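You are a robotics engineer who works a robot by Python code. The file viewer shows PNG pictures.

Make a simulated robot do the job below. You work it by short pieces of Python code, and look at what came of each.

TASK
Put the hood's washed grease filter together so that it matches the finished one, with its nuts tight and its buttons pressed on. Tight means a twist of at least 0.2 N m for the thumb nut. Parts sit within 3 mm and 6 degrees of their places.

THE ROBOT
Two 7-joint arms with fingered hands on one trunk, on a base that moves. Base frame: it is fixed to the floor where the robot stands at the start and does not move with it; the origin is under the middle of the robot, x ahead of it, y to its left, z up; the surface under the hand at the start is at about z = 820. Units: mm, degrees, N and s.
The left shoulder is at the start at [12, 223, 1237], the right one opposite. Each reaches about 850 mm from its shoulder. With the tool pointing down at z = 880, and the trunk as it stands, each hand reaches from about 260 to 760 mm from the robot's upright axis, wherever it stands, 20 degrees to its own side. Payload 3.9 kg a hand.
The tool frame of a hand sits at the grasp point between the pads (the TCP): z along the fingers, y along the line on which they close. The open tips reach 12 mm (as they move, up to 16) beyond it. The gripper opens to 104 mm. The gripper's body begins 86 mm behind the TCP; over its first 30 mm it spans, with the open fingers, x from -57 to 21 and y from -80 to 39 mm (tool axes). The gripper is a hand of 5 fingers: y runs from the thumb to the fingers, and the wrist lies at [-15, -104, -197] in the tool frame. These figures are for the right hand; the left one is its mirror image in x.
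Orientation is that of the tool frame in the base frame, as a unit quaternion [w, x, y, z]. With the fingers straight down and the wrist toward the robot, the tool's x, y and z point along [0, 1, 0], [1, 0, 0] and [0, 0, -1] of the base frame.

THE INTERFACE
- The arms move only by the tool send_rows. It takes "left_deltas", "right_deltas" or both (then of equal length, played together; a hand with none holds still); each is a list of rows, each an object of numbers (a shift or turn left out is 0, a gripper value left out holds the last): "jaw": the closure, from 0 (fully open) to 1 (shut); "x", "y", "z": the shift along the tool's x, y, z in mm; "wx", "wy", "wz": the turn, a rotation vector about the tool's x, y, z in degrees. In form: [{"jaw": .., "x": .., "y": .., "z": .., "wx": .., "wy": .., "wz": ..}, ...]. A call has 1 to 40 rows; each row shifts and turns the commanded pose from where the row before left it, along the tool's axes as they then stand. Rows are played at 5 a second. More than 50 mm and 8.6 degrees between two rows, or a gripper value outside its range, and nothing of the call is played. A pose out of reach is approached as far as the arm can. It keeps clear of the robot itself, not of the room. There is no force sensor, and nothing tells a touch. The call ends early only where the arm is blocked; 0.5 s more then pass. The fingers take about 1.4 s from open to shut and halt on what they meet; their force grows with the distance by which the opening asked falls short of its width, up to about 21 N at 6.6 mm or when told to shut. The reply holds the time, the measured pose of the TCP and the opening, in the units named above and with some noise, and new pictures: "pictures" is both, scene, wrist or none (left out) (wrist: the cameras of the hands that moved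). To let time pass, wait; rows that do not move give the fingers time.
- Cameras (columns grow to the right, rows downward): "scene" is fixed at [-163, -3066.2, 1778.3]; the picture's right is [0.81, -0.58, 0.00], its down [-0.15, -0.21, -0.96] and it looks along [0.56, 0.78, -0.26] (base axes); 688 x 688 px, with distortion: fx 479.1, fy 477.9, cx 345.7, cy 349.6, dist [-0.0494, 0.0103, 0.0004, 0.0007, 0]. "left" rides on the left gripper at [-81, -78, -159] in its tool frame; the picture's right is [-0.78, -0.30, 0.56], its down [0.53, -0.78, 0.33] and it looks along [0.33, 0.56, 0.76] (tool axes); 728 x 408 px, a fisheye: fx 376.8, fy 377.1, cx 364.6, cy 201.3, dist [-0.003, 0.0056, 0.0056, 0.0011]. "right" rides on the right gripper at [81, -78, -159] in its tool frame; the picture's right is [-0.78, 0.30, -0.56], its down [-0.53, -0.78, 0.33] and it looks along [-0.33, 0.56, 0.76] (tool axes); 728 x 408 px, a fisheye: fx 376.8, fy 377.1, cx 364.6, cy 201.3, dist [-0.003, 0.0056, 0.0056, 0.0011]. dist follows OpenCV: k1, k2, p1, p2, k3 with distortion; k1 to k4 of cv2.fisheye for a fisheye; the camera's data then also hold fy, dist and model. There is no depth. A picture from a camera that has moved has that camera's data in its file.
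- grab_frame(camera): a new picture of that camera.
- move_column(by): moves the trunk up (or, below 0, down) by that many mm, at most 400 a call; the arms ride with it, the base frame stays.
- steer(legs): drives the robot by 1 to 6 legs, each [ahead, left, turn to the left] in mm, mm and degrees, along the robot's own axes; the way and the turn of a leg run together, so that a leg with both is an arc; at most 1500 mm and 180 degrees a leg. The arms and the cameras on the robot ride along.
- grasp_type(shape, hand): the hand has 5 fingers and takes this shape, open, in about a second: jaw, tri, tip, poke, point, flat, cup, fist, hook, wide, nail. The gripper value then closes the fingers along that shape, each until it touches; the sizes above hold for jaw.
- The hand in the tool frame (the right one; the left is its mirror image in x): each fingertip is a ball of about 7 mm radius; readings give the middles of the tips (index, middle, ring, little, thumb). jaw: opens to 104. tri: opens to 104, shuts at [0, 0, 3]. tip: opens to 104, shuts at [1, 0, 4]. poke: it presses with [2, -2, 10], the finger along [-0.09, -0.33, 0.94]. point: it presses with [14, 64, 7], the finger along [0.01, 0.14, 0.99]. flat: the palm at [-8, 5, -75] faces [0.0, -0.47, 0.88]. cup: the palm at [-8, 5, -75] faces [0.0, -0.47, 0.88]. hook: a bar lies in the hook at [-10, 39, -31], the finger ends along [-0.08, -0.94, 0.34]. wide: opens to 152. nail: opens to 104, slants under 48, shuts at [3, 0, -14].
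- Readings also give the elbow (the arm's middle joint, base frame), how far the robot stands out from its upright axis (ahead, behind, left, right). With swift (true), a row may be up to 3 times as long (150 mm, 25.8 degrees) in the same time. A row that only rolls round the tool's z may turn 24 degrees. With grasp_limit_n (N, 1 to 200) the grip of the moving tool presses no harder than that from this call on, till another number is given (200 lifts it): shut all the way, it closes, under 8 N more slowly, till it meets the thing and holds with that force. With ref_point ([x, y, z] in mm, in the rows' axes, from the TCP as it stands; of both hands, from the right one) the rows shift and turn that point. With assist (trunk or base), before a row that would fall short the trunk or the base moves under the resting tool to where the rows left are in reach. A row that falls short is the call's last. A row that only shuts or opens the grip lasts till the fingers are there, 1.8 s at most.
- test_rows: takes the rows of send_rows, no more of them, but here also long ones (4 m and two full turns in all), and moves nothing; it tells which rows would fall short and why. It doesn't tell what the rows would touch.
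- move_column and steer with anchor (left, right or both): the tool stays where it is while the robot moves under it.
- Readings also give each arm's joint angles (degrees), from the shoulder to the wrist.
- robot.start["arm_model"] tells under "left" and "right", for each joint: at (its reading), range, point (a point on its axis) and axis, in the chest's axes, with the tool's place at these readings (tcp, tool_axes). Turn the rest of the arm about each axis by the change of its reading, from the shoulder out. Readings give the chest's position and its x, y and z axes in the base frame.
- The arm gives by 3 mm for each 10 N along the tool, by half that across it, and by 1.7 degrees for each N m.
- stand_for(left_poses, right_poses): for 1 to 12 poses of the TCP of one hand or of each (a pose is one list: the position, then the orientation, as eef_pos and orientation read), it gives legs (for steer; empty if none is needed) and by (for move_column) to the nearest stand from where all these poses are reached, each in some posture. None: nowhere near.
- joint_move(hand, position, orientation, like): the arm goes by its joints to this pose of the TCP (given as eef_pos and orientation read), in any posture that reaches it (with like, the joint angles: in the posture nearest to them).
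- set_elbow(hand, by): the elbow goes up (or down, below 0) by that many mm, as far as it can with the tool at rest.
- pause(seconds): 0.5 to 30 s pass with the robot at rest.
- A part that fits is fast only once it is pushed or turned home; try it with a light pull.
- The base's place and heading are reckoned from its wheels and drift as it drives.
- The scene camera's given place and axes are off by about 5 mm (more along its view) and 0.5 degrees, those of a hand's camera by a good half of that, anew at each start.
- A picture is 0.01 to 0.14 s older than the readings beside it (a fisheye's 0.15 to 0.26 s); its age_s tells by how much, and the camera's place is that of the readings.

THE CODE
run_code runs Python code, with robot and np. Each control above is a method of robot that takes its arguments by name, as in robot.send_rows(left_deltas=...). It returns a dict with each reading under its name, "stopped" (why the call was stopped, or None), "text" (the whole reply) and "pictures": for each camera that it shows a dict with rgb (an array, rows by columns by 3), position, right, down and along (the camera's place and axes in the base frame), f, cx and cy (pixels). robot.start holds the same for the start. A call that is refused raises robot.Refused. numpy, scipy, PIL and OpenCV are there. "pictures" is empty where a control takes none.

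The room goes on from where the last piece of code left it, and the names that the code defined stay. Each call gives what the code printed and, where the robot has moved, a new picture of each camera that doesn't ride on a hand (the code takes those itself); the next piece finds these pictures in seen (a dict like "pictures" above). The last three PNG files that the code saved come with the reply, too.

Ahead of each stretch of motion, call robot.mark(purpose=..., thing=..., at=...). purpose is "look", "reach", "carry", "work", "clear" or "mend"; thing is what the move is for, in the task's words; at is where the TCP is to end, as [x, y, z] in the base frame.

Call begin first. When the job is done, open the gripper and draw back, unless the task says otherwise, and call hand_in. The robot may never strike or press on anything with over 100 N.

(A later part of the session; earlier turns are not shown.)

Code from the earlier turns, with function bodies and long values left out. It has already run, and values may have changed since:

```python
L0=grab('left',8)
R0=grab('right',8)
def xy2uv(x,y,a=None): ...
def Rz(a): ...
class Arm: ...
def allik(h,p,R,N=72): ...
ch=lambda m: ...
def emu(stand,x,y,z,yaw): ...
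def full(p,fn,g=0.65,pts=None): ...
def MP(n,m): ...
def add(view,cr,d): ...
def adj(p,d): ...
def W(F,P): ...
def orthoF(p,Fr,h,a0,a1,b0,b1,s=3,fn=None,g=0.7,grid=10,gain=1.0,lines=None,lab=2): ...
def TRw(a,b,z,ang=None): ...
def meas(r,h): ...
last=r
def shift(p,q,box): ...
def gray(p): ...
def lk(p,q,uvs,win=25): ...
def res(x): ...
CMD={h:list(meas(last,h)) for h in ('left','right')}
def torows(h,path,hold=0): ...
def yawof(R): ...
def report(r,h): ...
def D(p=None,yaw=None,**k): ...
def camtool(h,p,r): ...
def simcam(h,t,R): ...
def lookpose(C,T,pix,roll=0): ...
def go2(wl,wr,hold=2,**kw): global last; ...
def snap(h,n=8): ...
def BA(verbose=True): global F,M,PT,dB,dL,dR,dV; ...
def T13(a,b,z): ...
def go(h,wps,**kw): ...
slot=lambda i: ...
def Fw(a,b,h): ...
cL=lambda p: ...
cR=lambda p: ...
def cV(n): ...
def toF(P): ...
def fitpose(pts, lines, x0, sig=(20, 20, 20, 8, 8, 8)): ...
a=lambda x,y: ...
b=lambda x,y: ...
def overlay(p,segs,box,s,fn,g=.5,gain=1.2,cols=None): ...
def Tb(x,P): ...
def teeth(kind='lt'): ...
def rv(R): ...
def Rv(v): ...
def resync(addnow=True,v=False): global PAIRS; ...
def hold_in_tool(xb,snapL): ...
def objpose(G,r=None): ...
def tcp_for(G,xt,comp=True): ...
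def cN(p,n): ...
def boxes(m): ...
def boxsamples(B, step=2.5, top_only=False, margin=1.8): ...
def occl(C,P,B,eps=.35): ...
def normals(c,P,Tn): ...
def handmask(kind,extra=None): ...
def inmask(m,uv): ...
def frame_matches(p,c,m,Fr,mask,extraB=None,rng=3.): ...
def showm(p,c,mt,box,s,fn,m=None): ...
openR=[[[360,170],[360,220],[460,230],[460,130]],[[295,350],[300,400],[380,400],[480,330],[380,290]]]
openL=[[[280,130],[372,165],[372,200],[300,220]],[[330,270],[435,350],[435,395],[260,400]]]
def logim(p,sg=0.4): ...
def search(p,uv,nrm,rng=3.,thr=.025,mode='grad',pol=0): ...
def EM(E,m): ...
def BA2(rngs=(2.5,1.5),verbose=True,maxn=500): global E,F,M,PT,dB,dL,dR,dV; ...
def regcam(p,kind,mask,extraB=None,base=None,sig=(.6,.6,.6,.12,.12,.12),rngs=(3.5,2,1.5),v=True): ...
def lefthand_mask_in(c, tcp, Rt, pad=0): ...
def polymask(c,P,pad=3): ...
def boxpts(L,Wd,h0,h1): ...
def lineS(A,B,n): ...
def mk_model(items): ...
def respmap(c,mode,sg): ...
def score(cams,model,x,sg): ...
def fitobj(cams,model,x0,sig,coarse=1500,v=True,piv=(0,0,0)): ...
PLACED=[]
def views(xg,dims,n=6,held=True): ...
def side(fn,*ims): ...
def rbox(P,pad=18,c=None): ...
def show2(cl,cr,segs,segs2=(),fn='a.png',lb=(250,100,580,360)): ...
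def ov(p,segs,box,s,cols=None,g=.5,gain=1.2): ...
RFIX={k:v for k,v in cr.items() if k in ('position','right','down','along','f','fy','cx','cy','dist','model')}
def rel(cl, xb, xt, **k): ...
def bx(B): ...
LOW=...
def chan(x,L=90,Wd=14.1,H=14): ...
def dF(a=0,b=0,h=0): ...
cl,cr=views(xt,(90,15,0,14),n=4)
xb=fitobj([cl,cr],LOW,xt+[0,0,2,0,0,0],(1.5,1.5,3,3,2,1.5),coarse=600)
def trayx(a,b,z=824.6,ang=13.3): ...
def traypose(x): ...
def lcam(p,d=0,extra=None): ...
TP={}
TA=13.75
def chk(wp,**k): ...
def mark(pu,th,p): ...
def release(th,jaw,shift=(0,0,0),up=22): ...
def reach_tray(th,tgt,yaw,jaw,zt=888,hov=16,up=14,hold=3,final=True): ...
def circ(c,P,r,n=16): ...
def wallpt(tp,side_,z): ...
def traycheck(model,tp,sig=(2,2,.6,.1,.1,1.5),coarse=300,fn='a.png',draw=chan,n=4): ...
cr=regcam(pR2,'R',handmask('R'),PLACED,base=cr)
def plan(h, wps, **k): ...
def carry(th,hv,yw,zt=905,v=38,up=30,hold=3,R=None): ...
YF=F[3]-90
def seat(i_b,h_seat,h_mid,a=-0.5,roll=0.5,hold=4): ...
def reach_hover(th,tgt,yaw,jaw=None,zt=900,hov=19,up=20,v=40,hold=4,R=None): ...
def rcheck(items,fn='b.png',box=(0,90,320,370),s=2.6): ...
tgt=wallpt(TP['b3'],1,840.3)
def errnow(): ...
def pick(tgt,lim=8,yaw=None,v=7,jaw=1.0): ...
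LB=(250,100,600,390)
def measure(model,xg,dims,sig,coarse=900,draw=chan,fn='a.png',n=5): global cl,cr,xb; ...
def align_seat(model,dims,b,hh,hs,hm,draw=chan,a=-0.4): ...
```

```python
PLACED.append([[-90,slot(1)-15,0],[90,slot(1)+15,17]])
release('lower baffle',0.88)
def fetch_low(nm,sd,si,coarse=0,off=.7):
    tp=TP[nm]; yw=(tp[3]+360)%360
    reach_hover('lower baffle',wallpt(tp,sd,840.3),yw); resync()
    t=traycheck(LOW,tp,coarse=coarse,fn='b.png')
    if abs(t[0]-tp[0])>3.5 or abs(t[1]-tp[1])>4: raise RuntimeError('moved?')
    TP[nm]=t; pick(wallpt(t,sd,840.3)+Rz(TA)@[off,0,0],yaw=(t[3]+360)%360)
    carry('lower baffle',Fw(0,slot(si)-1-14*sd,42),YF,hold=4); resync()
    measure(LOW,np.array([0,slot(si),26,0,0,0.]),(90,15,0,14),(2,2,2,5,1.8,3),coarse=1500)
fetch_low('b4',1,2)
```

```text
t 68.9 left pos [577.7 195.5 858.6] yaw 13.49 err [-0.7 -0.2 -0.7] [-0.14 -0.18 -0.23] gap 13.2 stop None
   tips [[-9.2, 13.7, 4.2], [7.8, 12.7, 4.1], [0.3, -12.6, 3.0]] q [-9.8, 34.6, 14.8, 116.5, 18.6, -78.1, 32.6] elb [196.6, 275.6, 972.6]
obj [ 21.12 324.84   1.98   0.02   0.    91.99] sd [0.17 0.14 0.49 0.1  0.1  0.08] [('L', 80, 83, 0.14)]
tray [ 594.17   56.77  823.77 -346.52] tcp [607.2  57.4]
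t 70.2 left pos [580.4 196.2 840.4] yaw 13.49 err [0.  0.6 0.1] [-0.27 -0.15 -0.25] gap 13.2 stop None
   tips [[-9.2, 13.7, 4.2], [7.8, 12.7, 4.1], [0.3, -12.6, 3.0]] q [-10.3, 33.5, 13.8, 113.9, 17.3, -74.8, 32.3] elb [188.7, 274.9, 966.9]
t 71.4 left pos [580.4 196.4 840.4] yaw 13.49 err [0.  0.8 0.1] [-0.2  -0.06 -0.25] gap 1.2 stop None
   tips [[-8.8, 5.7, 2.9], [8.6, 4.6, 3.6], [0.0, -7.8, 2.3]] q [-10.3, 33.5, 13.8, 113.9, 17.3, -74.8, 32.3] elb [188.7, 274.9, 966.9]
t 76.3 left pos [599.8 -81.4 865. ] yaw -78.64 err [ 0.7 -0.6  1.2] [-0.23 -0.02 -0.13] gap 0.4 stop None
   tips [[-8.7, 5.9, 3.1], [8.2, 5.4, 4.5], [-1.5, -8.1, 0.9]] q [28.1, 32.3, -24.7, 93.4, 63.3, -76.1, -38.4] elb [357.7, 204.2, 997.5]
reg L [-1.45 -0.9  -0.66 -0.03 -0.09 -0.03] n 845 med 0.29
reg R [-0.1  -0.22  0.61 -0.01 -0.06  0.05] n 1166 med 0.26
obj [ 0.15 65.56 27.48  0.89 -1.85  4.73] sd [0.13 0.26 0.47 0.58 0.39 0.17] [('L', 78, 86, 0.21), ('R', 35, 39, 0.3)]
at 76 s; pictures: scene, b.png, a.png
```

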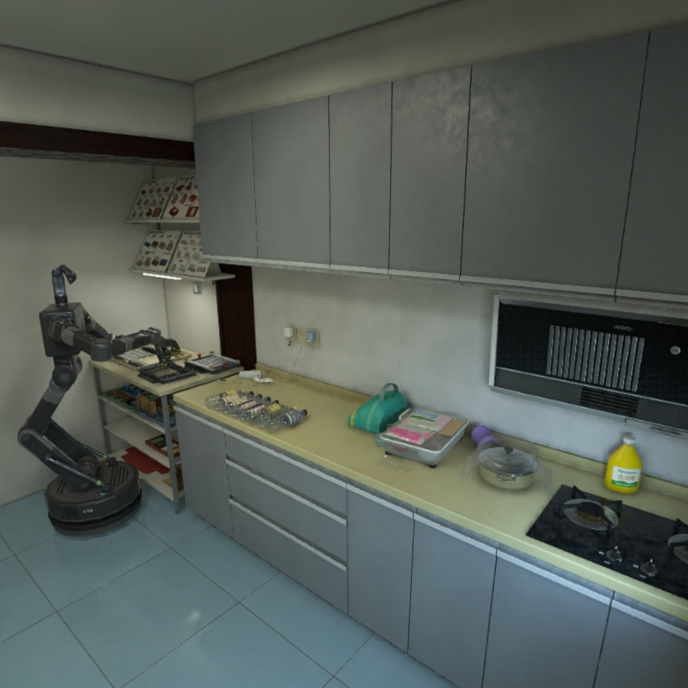

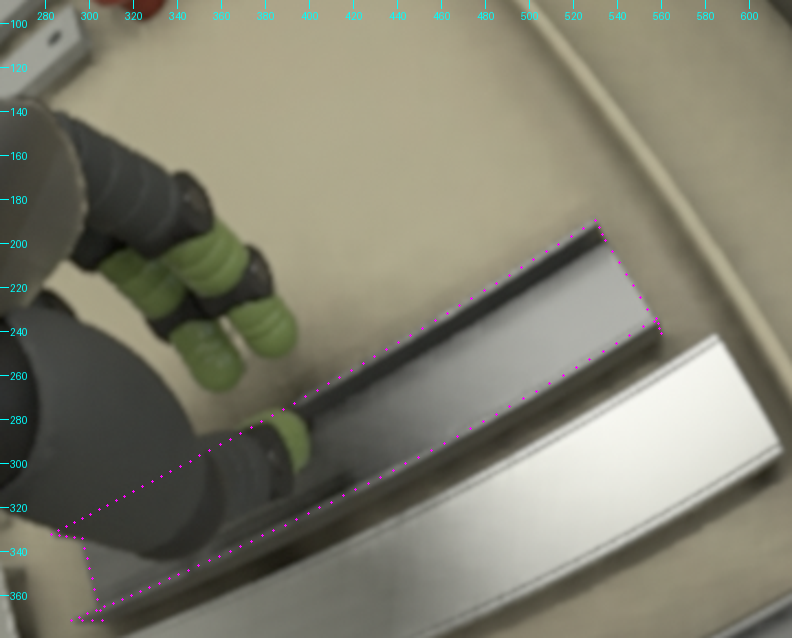

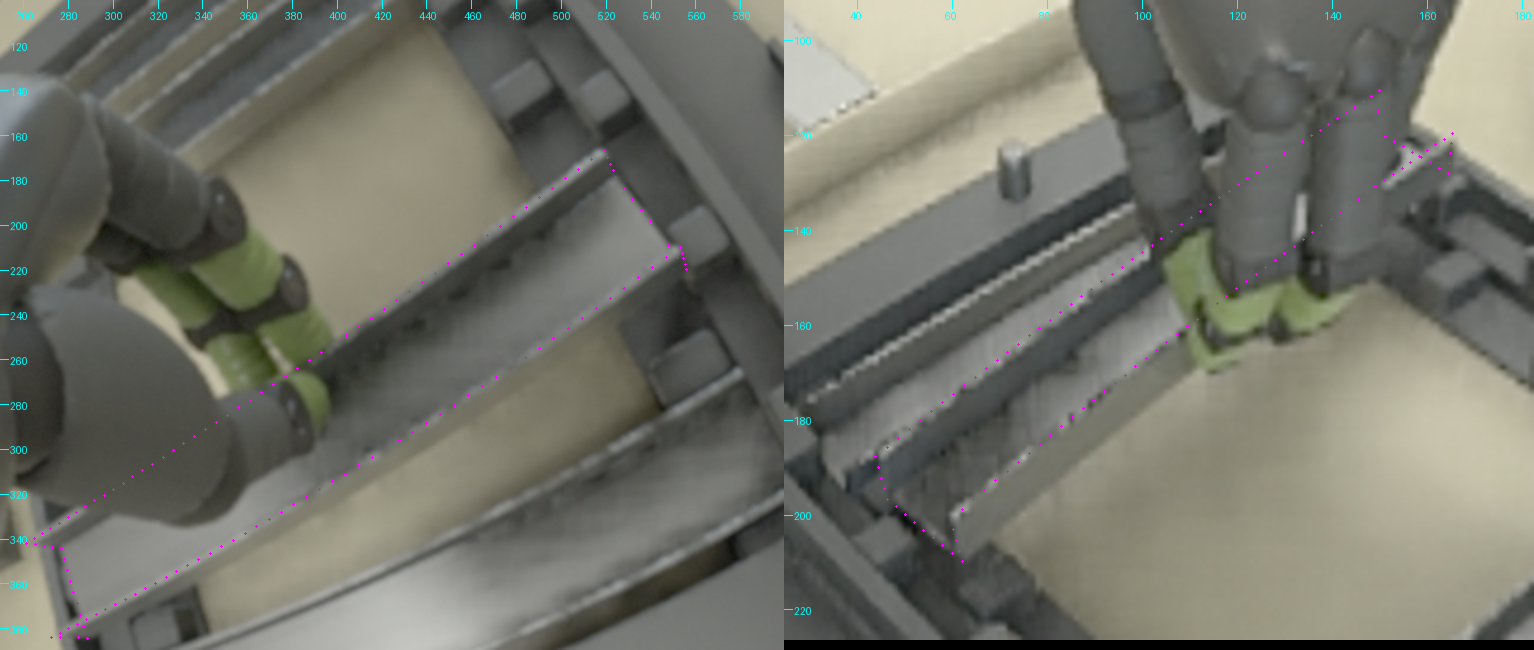

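```python
align_seat(LOW,(90,15,0,14),slot(2)+.3,24.5,3.5,12)
def oldcam(p,name,extra):
    c=cV(name); Rb=Rz(dB[2]); c['position']=Rb.T@(c['position']-[600+dB[0],dB[1],0])+[600,0,0]
    for k in ('right','down','along'): c[k]=Rb.T@c[k]
    c['kind']='L'; c['omask']=handmask(name[0],extra); return c
c0=oldcam(L0,'L0',openL); c0r=oldcam(R0,'R0',openR)
UPP=mk_model([([-99,-15,14],[99,-15,14],50,'grad','LR'),([-99,15,14],[99,15,14],50,'grad','LR'),([-102,-12,14],[-102,12,14],12,'grad','LR'),([102,-12,14],[102,12,14],12,'grad','LR')])
def upp(x,L=102,Wd=15,H=14): return [Tb(x,s) for s in ([[-L,-Wd,H],[L,-Wd,H],[L,Wd,H],[-L,Wd,H],[-L,-Wd,H]],[[-L,-Wd,H],[-L,-Wd,0]],[[-L,Wd,H],[-L,Wd,0]],[[L,-Wd,H],[L,-Wd,0]],[[L,Wd,H],[L,Wd,0]])]
sg=[]
for nm,md,a_,b_,cams in (('b5',LOW,499,57,[c0,c0r]),('b6',LOW,502,311,[c0]),('u0',UPP,556,61,[c0,c0r]),('u1',UPP,688,280,[c0]),('u2',UPP,641,280,[c0]),('u3',UPP,593,280,[c0]),('u4',UPP,545,280,[c0])):
    x=fitobj(cams,md,trayx(a_,b_,824.4,TA),(2.5,3,.4,.1,.1,.5),coarse=300,v=False); TP[nm]=traypose(x); print(nm,TP[nm]); sg+=(chan if md is LOW else upp)(x)
ov(c0,sg,(310,30,728,408),2.2,g=.7,gain=1).save('b.png')
```

```text
t 77.8 left pos [598.1 -80.9 861.8] yaw -83.22 err [ 0.4 -0.5  0.5] [0.08 0.2  0.  ] gap 0.4 stop None
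   tips [[-8.7, 5.9, 3.1], [8.2, 5.4, 4.5], [-1.5, -8.1, 0.9]] q [29.4, 32.0, -24.9, 89.8, 67.9, -77.9, -44.2] elb [362.3, 202.7, 998.4]
reg L [-0.42 -0.39  0.42 -0.03  0.04  0.04] n 796 med 0.26
reg R [-0.16 -0.22  0.56  0.01 -0.06  0.04] n 1158 med 0.27
obj [-0.32 66.4  23.99  0.02  0.3   0.01] sd [0.12 0.22 0.33 0.56 0.29 0.13] [('L', 73, 85, 0.18), ('R', 36, 39, 0.2)]
t 79.7 left pos [597.4 -80.9 840.9] yaw -83.22 err [-0.2 -0.2  0.1] [0.06 0.04 0.01] gap 0.5 stop None
   tips [[-7.8, 6.2, 3.5], [8.2, 5.4, 4.5], [-0.1, -8.1, 1.6]] q [28.0, 31.4, -25.5, 88.1, 66.9, -75.3, -46.4] elb [357.1, 200.0, 993.5]
reg L [-0.09 -0.38 -0.07 -0.06  0.01 -0.04] n 749 med 0.24
reg R [-0.13 -0.27  0.62 -0.01 -0.06  0.05] n 1073 med 0.27
obj [-0.03 65.84  2.7   0.45  0.09 -0.12] sd [0.13 0.27 0.48 0.56 0.44 0.18] [('L', 83, 85, 0.2), ('R', 38, 38, 0.38)]
b5 [ 497.3    56.42  825.23 -346.25]
b6 [ 501.66  312.19  824.28 -346.41]
u0 [ 553.7    59.46  825.57 -346.24]
u1 [ 687.23  276.89  824.46 -346.47]
u2 [ 639.48  276.32  824.39 -346.12]
u3 [ 591.49  275.92  824.33 -346.28]
u4 [ 543.27  275.32  824.47 -346.24]
at 80 s; pictures: scene, a.png, b.png
```

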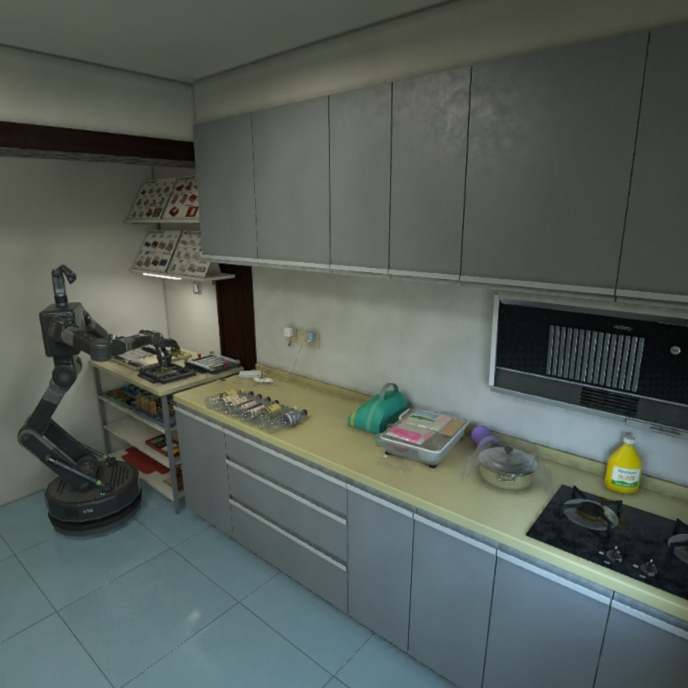

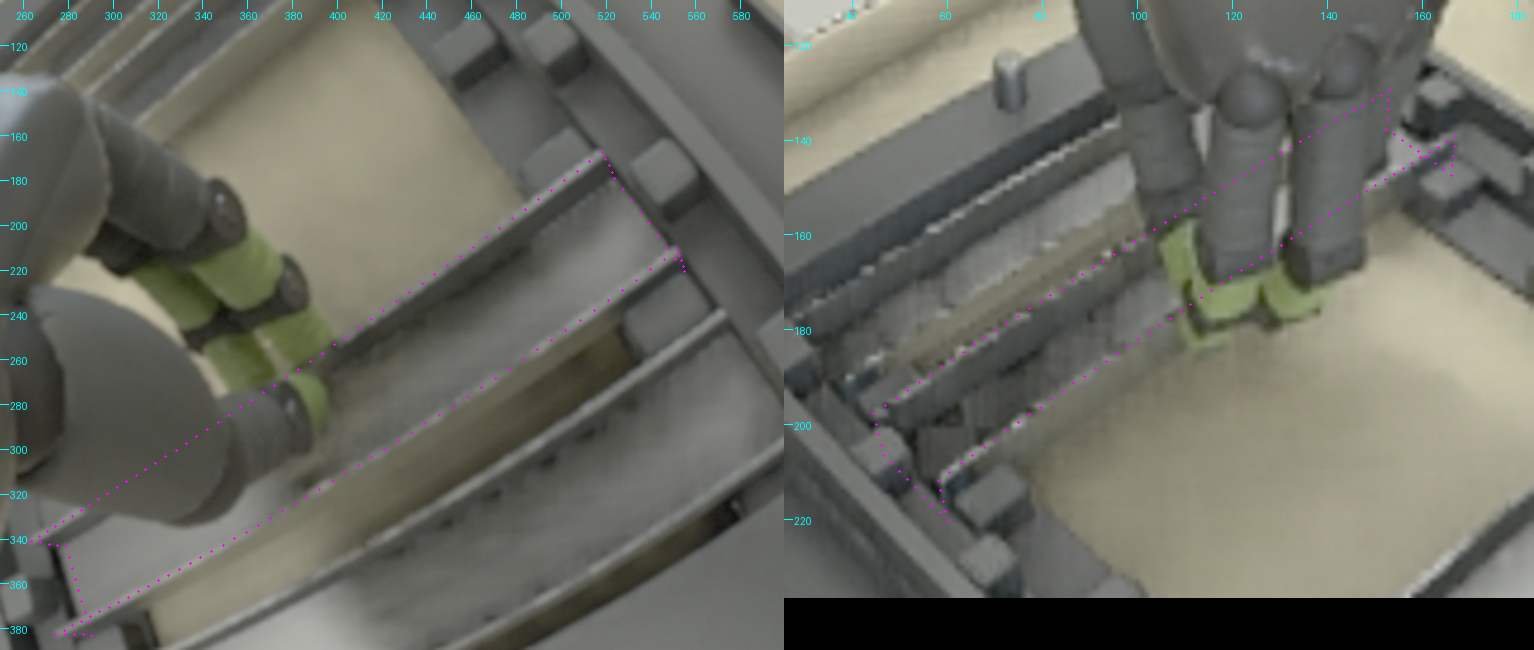

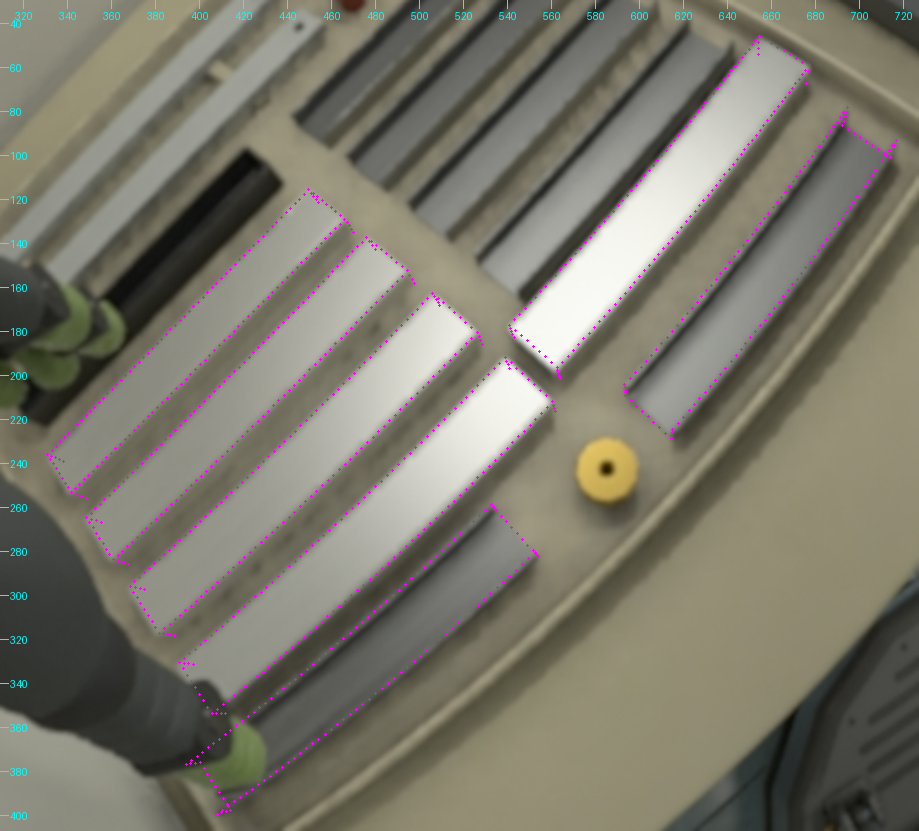

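```python
PLACED.append([[-90,slot(2)-15,0],[90,slot(2)+15,17]])
release('lower baffle',0.88)
tp=TP['b6']
reach_hover('lower baffle',wallpt(tp,-1,840.3)+Rz(TA)@[2.5,0,0],TA,jaw=0.92,hov=21); resync()
print('elbow v14',xy2uv(*last['left_elbow'][:2],14))
t=traycheck(LOW,tp,coarse=0,fn=None)
pL=snap('left',6); c=lcam(pL); x=trayx(t[0],t[1],t[2],TA)
rim=[[T13(a_,b_,z_) for b_ in (200,400)] for a_,z_ in ((467,839),(470,824.5))]
ov(c,chan(x)+rim,(260,120,680,408),3,g=.7,gain=1).save('a.png')
```

```text
t 87.1 left pos [405.5 417.6 861.6] yaw 13.56 err [0.1 1.  0.3] [ 0.07  0.09 -0.19] gap 7.4 stop None
   tips [[-8.6, 11.2, 4.5], [9.3, 11.3, 3.8], [0.6, -12.6, 3.4]] q [-43.9, 25.1, 61.0, 110.9, 54.5, -62.7, -7.4] elb [28.3, 287.5, 1022.6]
elbow v14 [ 97.01191404 272.11363166]
obj [-77.43 578.28   2.38   0.01   0.    92.02] sd [0.28 0.39 0.5  0.1  0.1  0.15] [('L', 56, 57, 0.08)]
tray [ 503.66  313.19  824.17 -346.48] tcp [490.7 313.1]
at 87 s; pictures: scene, a.png
```

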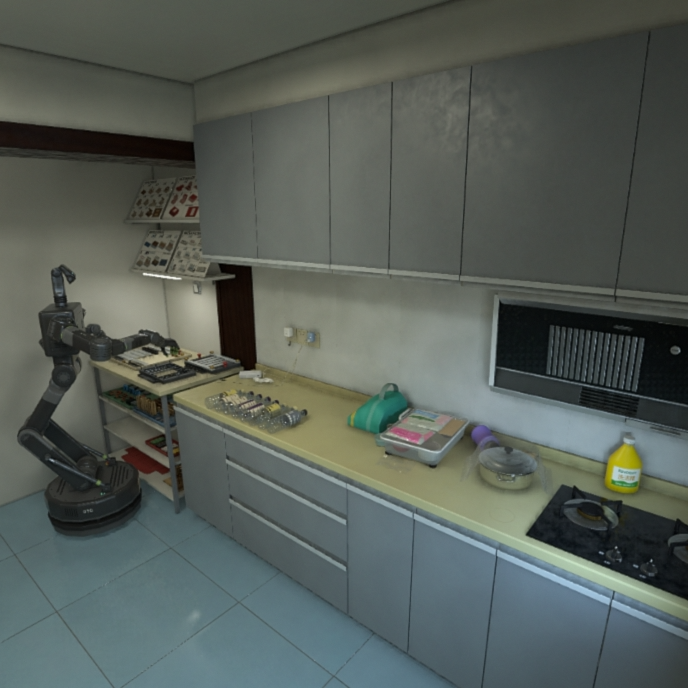

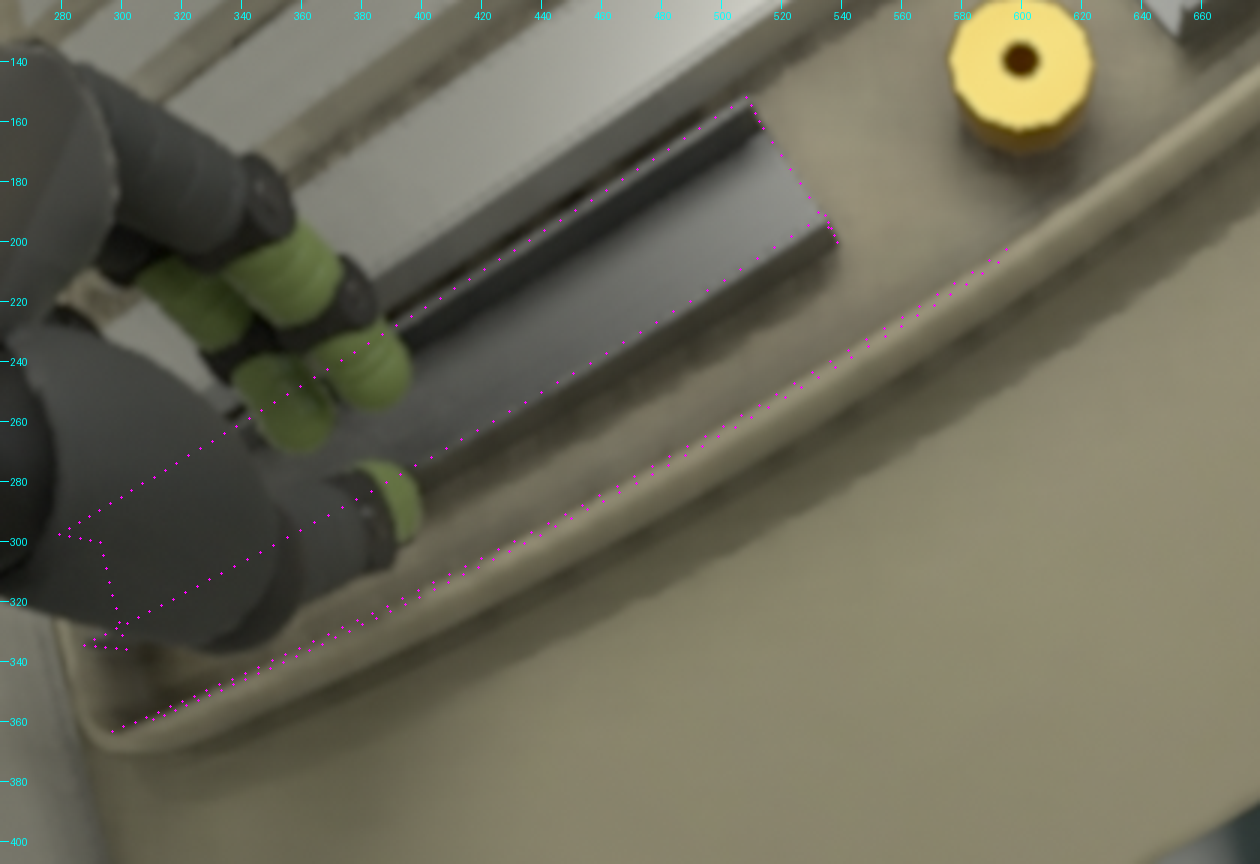

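```python
TP['b6']=t; pick(wallpt(t,-1,840.3)+Rz(TA)@[1.0,0,0])
carry('lower baffle',Fw(0,slot(4)+13,42),YF,hold=4); resync()
measure(LOW,np.array([0,slot(4),26,3,0,0.]),(90,15,0,14),(2,2,2,5,1.8,3),coarse=1500,fn='b.png')
```

```text
t 88.5 left pos [406.4 417.8 842.3] yaw 13.49 err [0.7 0.9 2. ] [ 0.18 -0.33 -0.24] gap 7.1 stop None
   tips [[-8.6, 11.2, 4.5], [9.0, 10.4, 3.1], [0.6, -12.6, 3.4]] q [-42.8, 23.8, 58.8, 108.7, 53.5, -59.7, -9.3] elb [27.8, 283.5, 1017.2]
t 89.9 left pos [405.  417.1 840.1] yaw 13.49 err [-0.7  0.2 -0.2] [ 0.   -0.18 -0.24] gap 0.0 stop None
   tips [[-7.8, 6.4, 4.0], [8.8, 7.0, 4.2], [0.0, -6.2, 3.2]] q [-42.8, 23.9, 58.7, 108.6, 53.5, -59.9, -9.2] elb [27.8, 283.5, 1017.2]
t 96.4 left pos [ 611.5 -138.8  863.8] yaw -78.52 err [0.5 0.6 0. ] [ 0.23  0.02 -0.01] gap 0.0 stop None
   tips [[-8.4, 5.8, 4.1], [8.8, 7.0, 4.2], [0.0, -6.2, 3.2]] q [34.5, 26.1, -31.2, 87.7, 59.2, -74.3, -34.7] elb [382.4, 164.2, 1001.7]
reg L [-2.12 -1.   -0.3  -0.03 -0.17 -0.04] n 797 med 0.31
reg R [-0.07 -0.04  0.55  0.01 -0.04  0.05] n 909 med 0.23
obj [  1.66 -21.61  25.33   9.07   1.04  -0.99] sd [0.12 0.2  0.23 0.51 0.2  0.12] [('L', 50, 50, 0.32), ('R', 52, 53, 0.31)]
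at 96 s; pictures: scene, b.png
```

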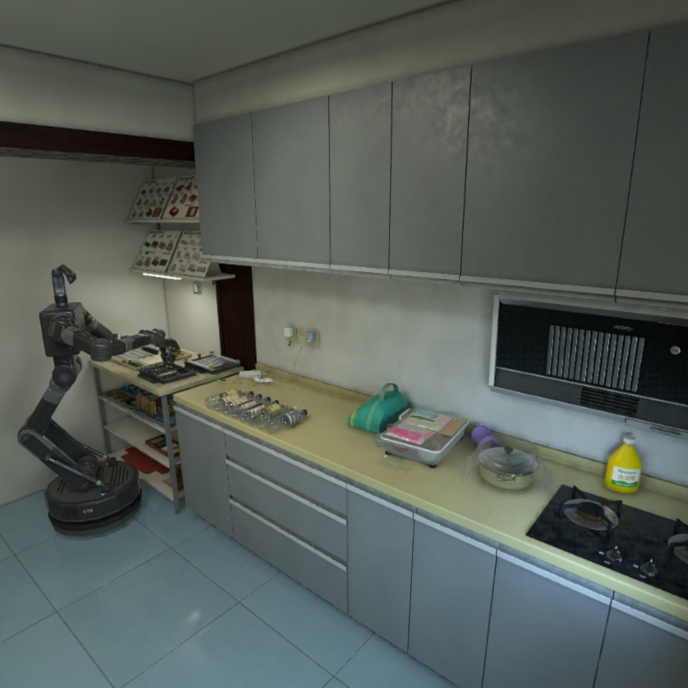

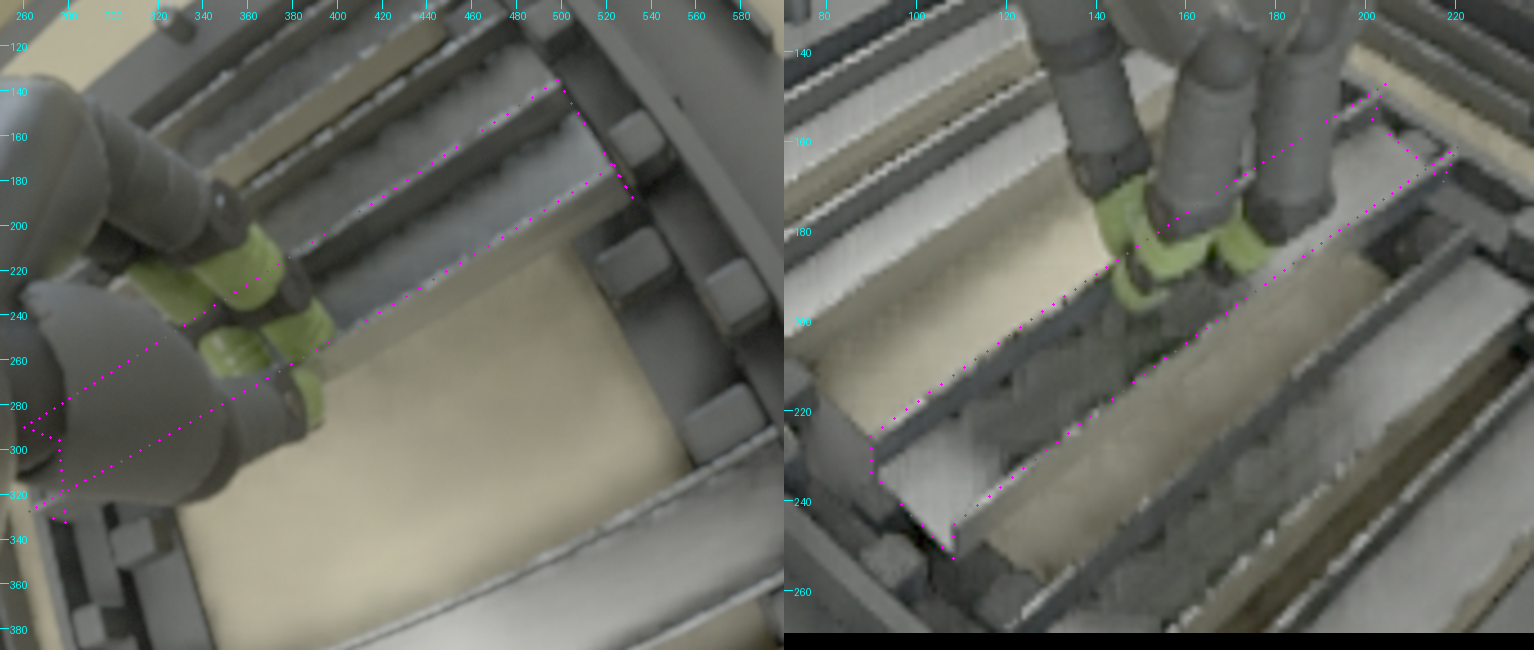

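```python
align_seat(LOW,(90,15,0,14),slot(4)+.4,24.5,3.5,12)
```

```text
t 98.2 left pos [ 607.9 -136.8  860.4] yaw -77.41 err [-0.   0.2 -0.4] [-0.04  0.    0.18] gap 0.0 stop None
   tips [[-8.4, 5.8, 4.1], [8.8, 7.0, 4.2], [0.0, -6.2, 3.2]] q [27.7, 27.9, -26.4, 90.8, 63.8, -66.1, -39.8] elb [353.1, 181.3, 984.2]
reg L [-0.04  0.71 -0.12 -0.08  0.03  0.12] n 774 med 0.3
reg R [-0.11 -0.13  0.56 -0.01 -0.04  0.05] n 897 med 0.23
obj [ -1.24 -20.83  23.91  -0.13   0.17   0.16] sd [0.12 0.2  0.22 0.46 0.2  0.13] [('L', 50, 50, 0.2), ('R', 56, 56, 0.25)]
t 100.1 left pos [ 606.9 -135.9  839.5] yaw -78.00 err [-2.   1.6 -1. ] [ 0.18 -0.09 -0.21] gap 0.0 stop None
   tips [[-8.4, 5.8, 4.1], [8.8, 7.0, 4.2], [0.0, -6.2, 3.2]] q [27.0, 27.2, -27.1, 88.1, 63.8, -64.2, -42.7] elb [350.9, 180.2, 982.2]
reg L [-1.55 -0.4   0.74 -0.   -0.11 -0.03] n 713 med 0.3
reg R [-0.05 -0.13  0.47 -0.   -0.05  0.05] n 887 med 0.24
obj [ -0.43 -20.9    3.07  -0.07  -0.09   0.09] sd [0.16 0.19 0.22 0.42 0.2  0.13] [('L', 50, 50, 0.15), ('R', 56, 57, 0.38)]
at 100 s; pictures: scene, a.png
```

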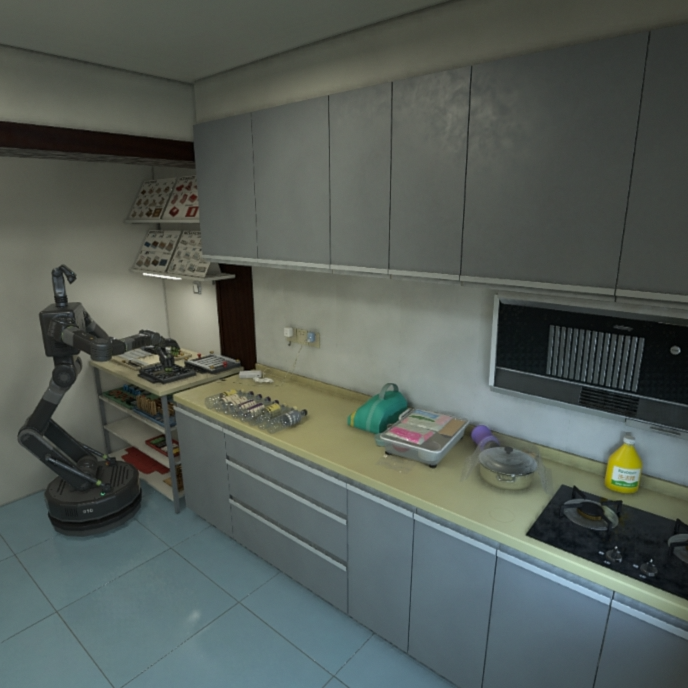

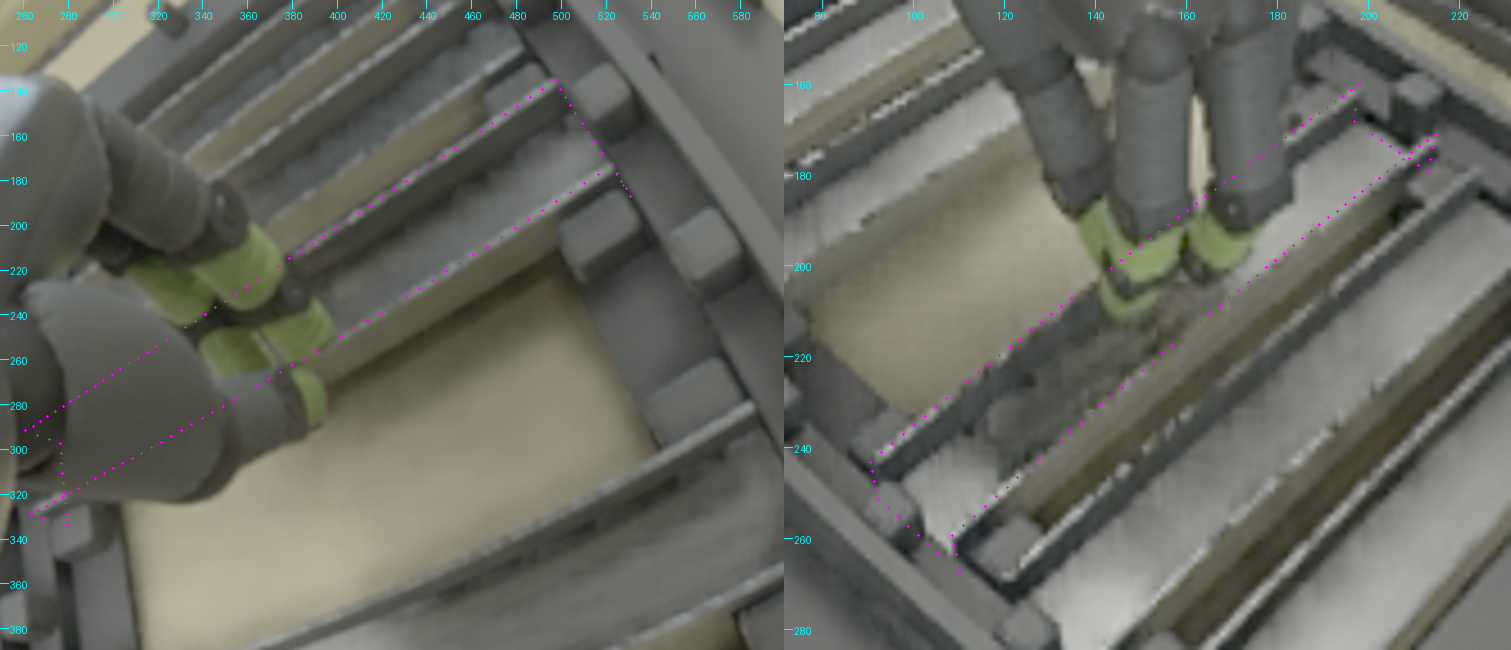

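```python
PLACED.append([[-90,slot(4)-15,0],[90,slot(4)+15,17]])
release('lower baffle',0.9)
fetch_low('b5',1,3,off=-0.3)
```

```text
t 107.2 left pos [483.9 172.6 858.1] yaw 13.32 err [-1.1 -0.1 -1.2] [-0.02  0.16 -0.43] gap 8.0 stop None
   tips [[-9.6, 11.5, 3.8], [8.9, 12.1, 4.4], [1.2, -13.1, 3.2]] q [-27.5, 32.2, 17.0, 133.1, 14.1, -77.9, 39.8] elb [114.4, 288.2, 987.1]
obj [-74.69 321.44   2.62   0.03   0.01  92.08] sd [0.17 0.14 0.5  0.1  0.1  0.08] [('L', 81, 84, 0.2)]
tray [ 498.3    56.39  824.41 -346.43] tcp [510.6  56.6]
t 108.4 left pos [486.5 172.6 842.9] yaw 13.81 err [-0.1 -0.3  2.6] [-0.04 -0.25 -0.19] gap 8.0 stop None
   tips [[-9.6, 11.5, 3.8], [8.8, 11.4, 3.3], [1.2, -13.1, 3.2]] q [-27.5, 30.8, 15.2, 130.6, 11.6, -75.1, 40.0] elb [110.4, 282.8, 981.8]
t 109.3 left pos [486.9 173.  842.6] yaw 13.81 err [0.3 0.1 2.3] [ 0.05 -0.32 -0.19] gap 0.0 stop None
   tips [[-8.8, 7.3, 4.3], [8.8, 6.9, 3.0], [-0.3, -6.3, 3.2]] q [-27.4, 30.8, 15.2, 130.6, 11.5, -75.0, 40.0] elb [110.4, 282.8, 981.8]
t 115.1 left pos [ 607.3 -123.8  862.9] yaw -78.64 err [-0.5 -0.  -0.9] [-0.01  0.11 -0.13] gap 0.0 stop None
   tips [[-9.3, 5.6, 4.6], [8.8, 6.9, 3.0], [-0.3, -6.3, 3.2]] q [33.3, 28.9, -31.1, 89.4, 61.4, -73.7, -35.0] elb [378.3, 177.4, 1000.3]
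reg L [-1.08 -0.31  0.21 -0.03  0.02  0.05] n 733 med 0.31
reg R [-0.09 -0.14  0.56  0.   -0.05  0.05] n 973 med 0.22
obj [ 0.39 22.15 25.56  2.33 -0.16 -1.07] sd [0.14 0.27 0.56 0.67 0.5  0.18] [('L', 79, 80, 0.44), ('R', 38, 38, 0.45)]
at 115 s; pictures: scene, b.png, a.png
```

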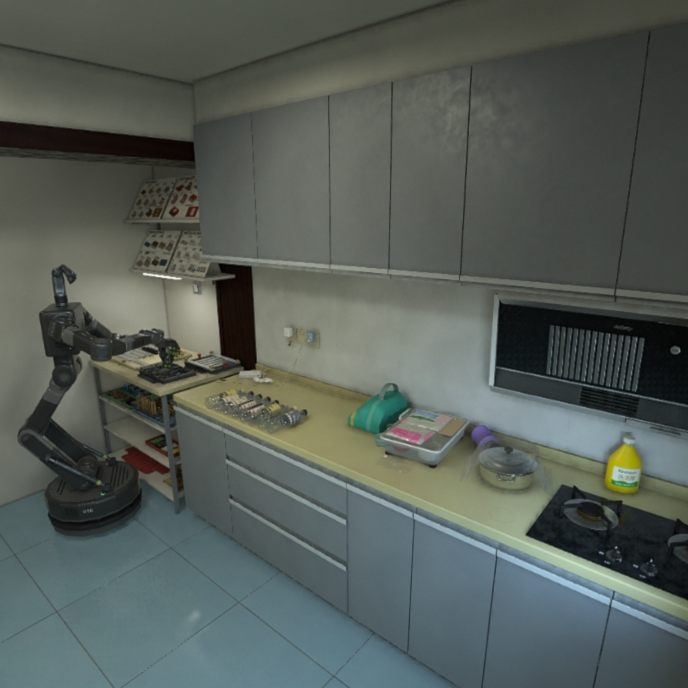

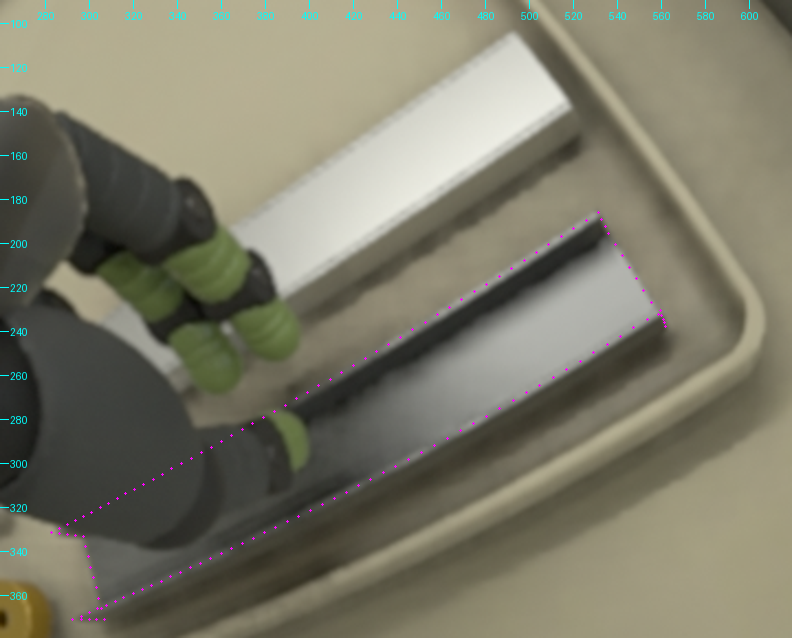

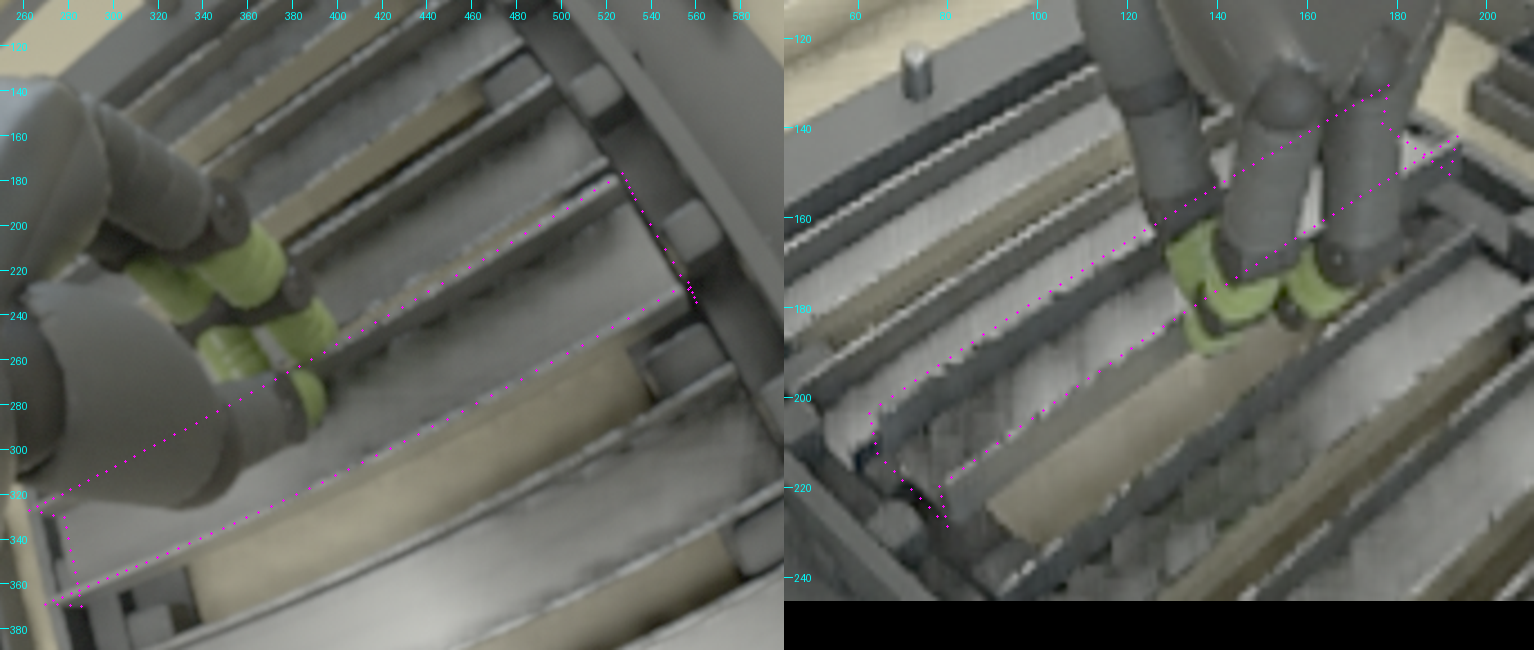

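```python
cl,cr=views(xb,(90,15,0,14),n=8); print(toF(cl['tcp']))
xb=fitobj([cl,cr],LOW,np.array([1,21.5,23.3,0,0,-1.]),(1.5,1,.6,2,.8,.7),coarse=0)
side('a.png',ov(cl,chan(xb),(470,150,600,280),5.5,gain=1.4),ov(cr,chan(xb),(50,150,150,240),8))
```

```text
reg L [-1.08 -0.34  0.23 -0.03  0.02  0.05] n 736 med 0.32
reg R [-0.09 -0.15  0.55  0.   -0.05  0.05] n 967 med 0.22
[ 0.26923341  6.44546907 41.61171127]
obj [ 1.84 21.75 24.37  2.31  0.59 -1.35] sd [0.12 0.22 0.41 0.63 0.37 0.13] [('L', 76, 78, 0.34), ('R', 35, 38, 0.48)]
at 115 s; pictures: a.png
```

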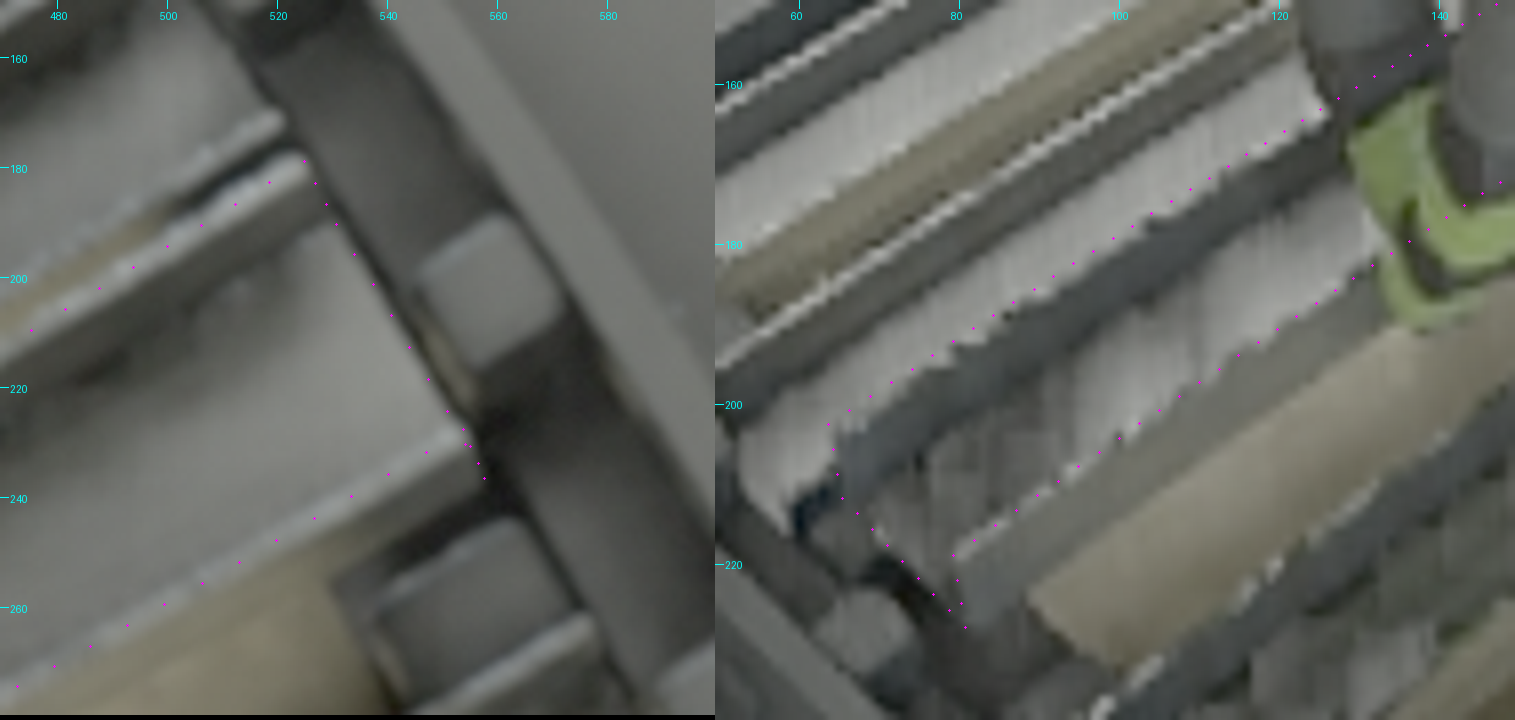

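```python
xt=np.array([-.4,slot(3)+.4,24,0,0,0.]); go('left',[rel(cl,xb,xt,w=3,v=4)],blend=0.5,hold=4)
measure(LOW,xt,(90,15,0,14),(1,1,.8,2,.8,.7),coarse=0,fn='b.png')
if abs(xb[5])<.7 and abs(xb[0])<2.5:
    seat(slot(3)+.4,6.0,13,a=-.4,roll=0)
    measure(LOW,np.array([-.4,slot(3)+.4,6.5,0,0,0]),(90,15,0,14),(1,1,1.5,3,1.5,.7),coarse=300)
```

```text
t 116.4 left pos [ 604.5 -122.6  864.6] yaw -77.38 err [-0.9  0.4  0.7] [ 0.05  0.01 -0.21] gap 0.0 stop None
   tips [[-9.3, 5.6, 4.6], [8.8, 6.9, 3.0], [-0.3, -6.3, 3.2]] q [31.2, 29.7, -29.8, 91.6, 61.4, -71.3, -34.5] elb [368.3, 184.6, 997.9]
reg L [-0.44  0.26 -0.09 -0.1   0.04  0.05] n 732 med 0.31
reg R [-0.02 -0.16  0.59 -0.02 -0.03  0.05] n 967 med 0.22
obj [ 0.09 22.19 25.69  0.04 -0.54  0.12] sd [0.12 0.23 0.37 0.64 0.32 0.13] [('L', 76, 79, 0.26), ('R', 35, 40, 0.51)]
t 118.3 left pos [ 605.  -121.2  844.7] yaw -77.26 err [-0.1  1.7  0.5] [-0.19 -0.08  0.01] gap 0.0 stop None
   tips [[-9.3, 5.6, 4.6], [8.8, 6.9, 3.0], [0.4, -5.8, 2.8]] q [29.8, 29.1, -30.1, 89.2, 61.5, -69.0, -36.8] elb [363.3, 185.6, 990.8]
reg L [-1.37 -0.32 -0.49 -0.05 -0.04 -0.04] n 713 med 0.33
reg R [-0.11 -0.2   0.51 -0.01 -0.04  0.05] n 896 med 0.22
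obj [-0.1  21.64  5.21 -1.75 -0.02  0.13] sd [0.13 0.25 0.55 0.63 0.5  0.17] [('L', 72, 77, 0.24), ('R', 34, 38, 0.36)]
at 118 s; pictures: scene, b.png, a.png
```

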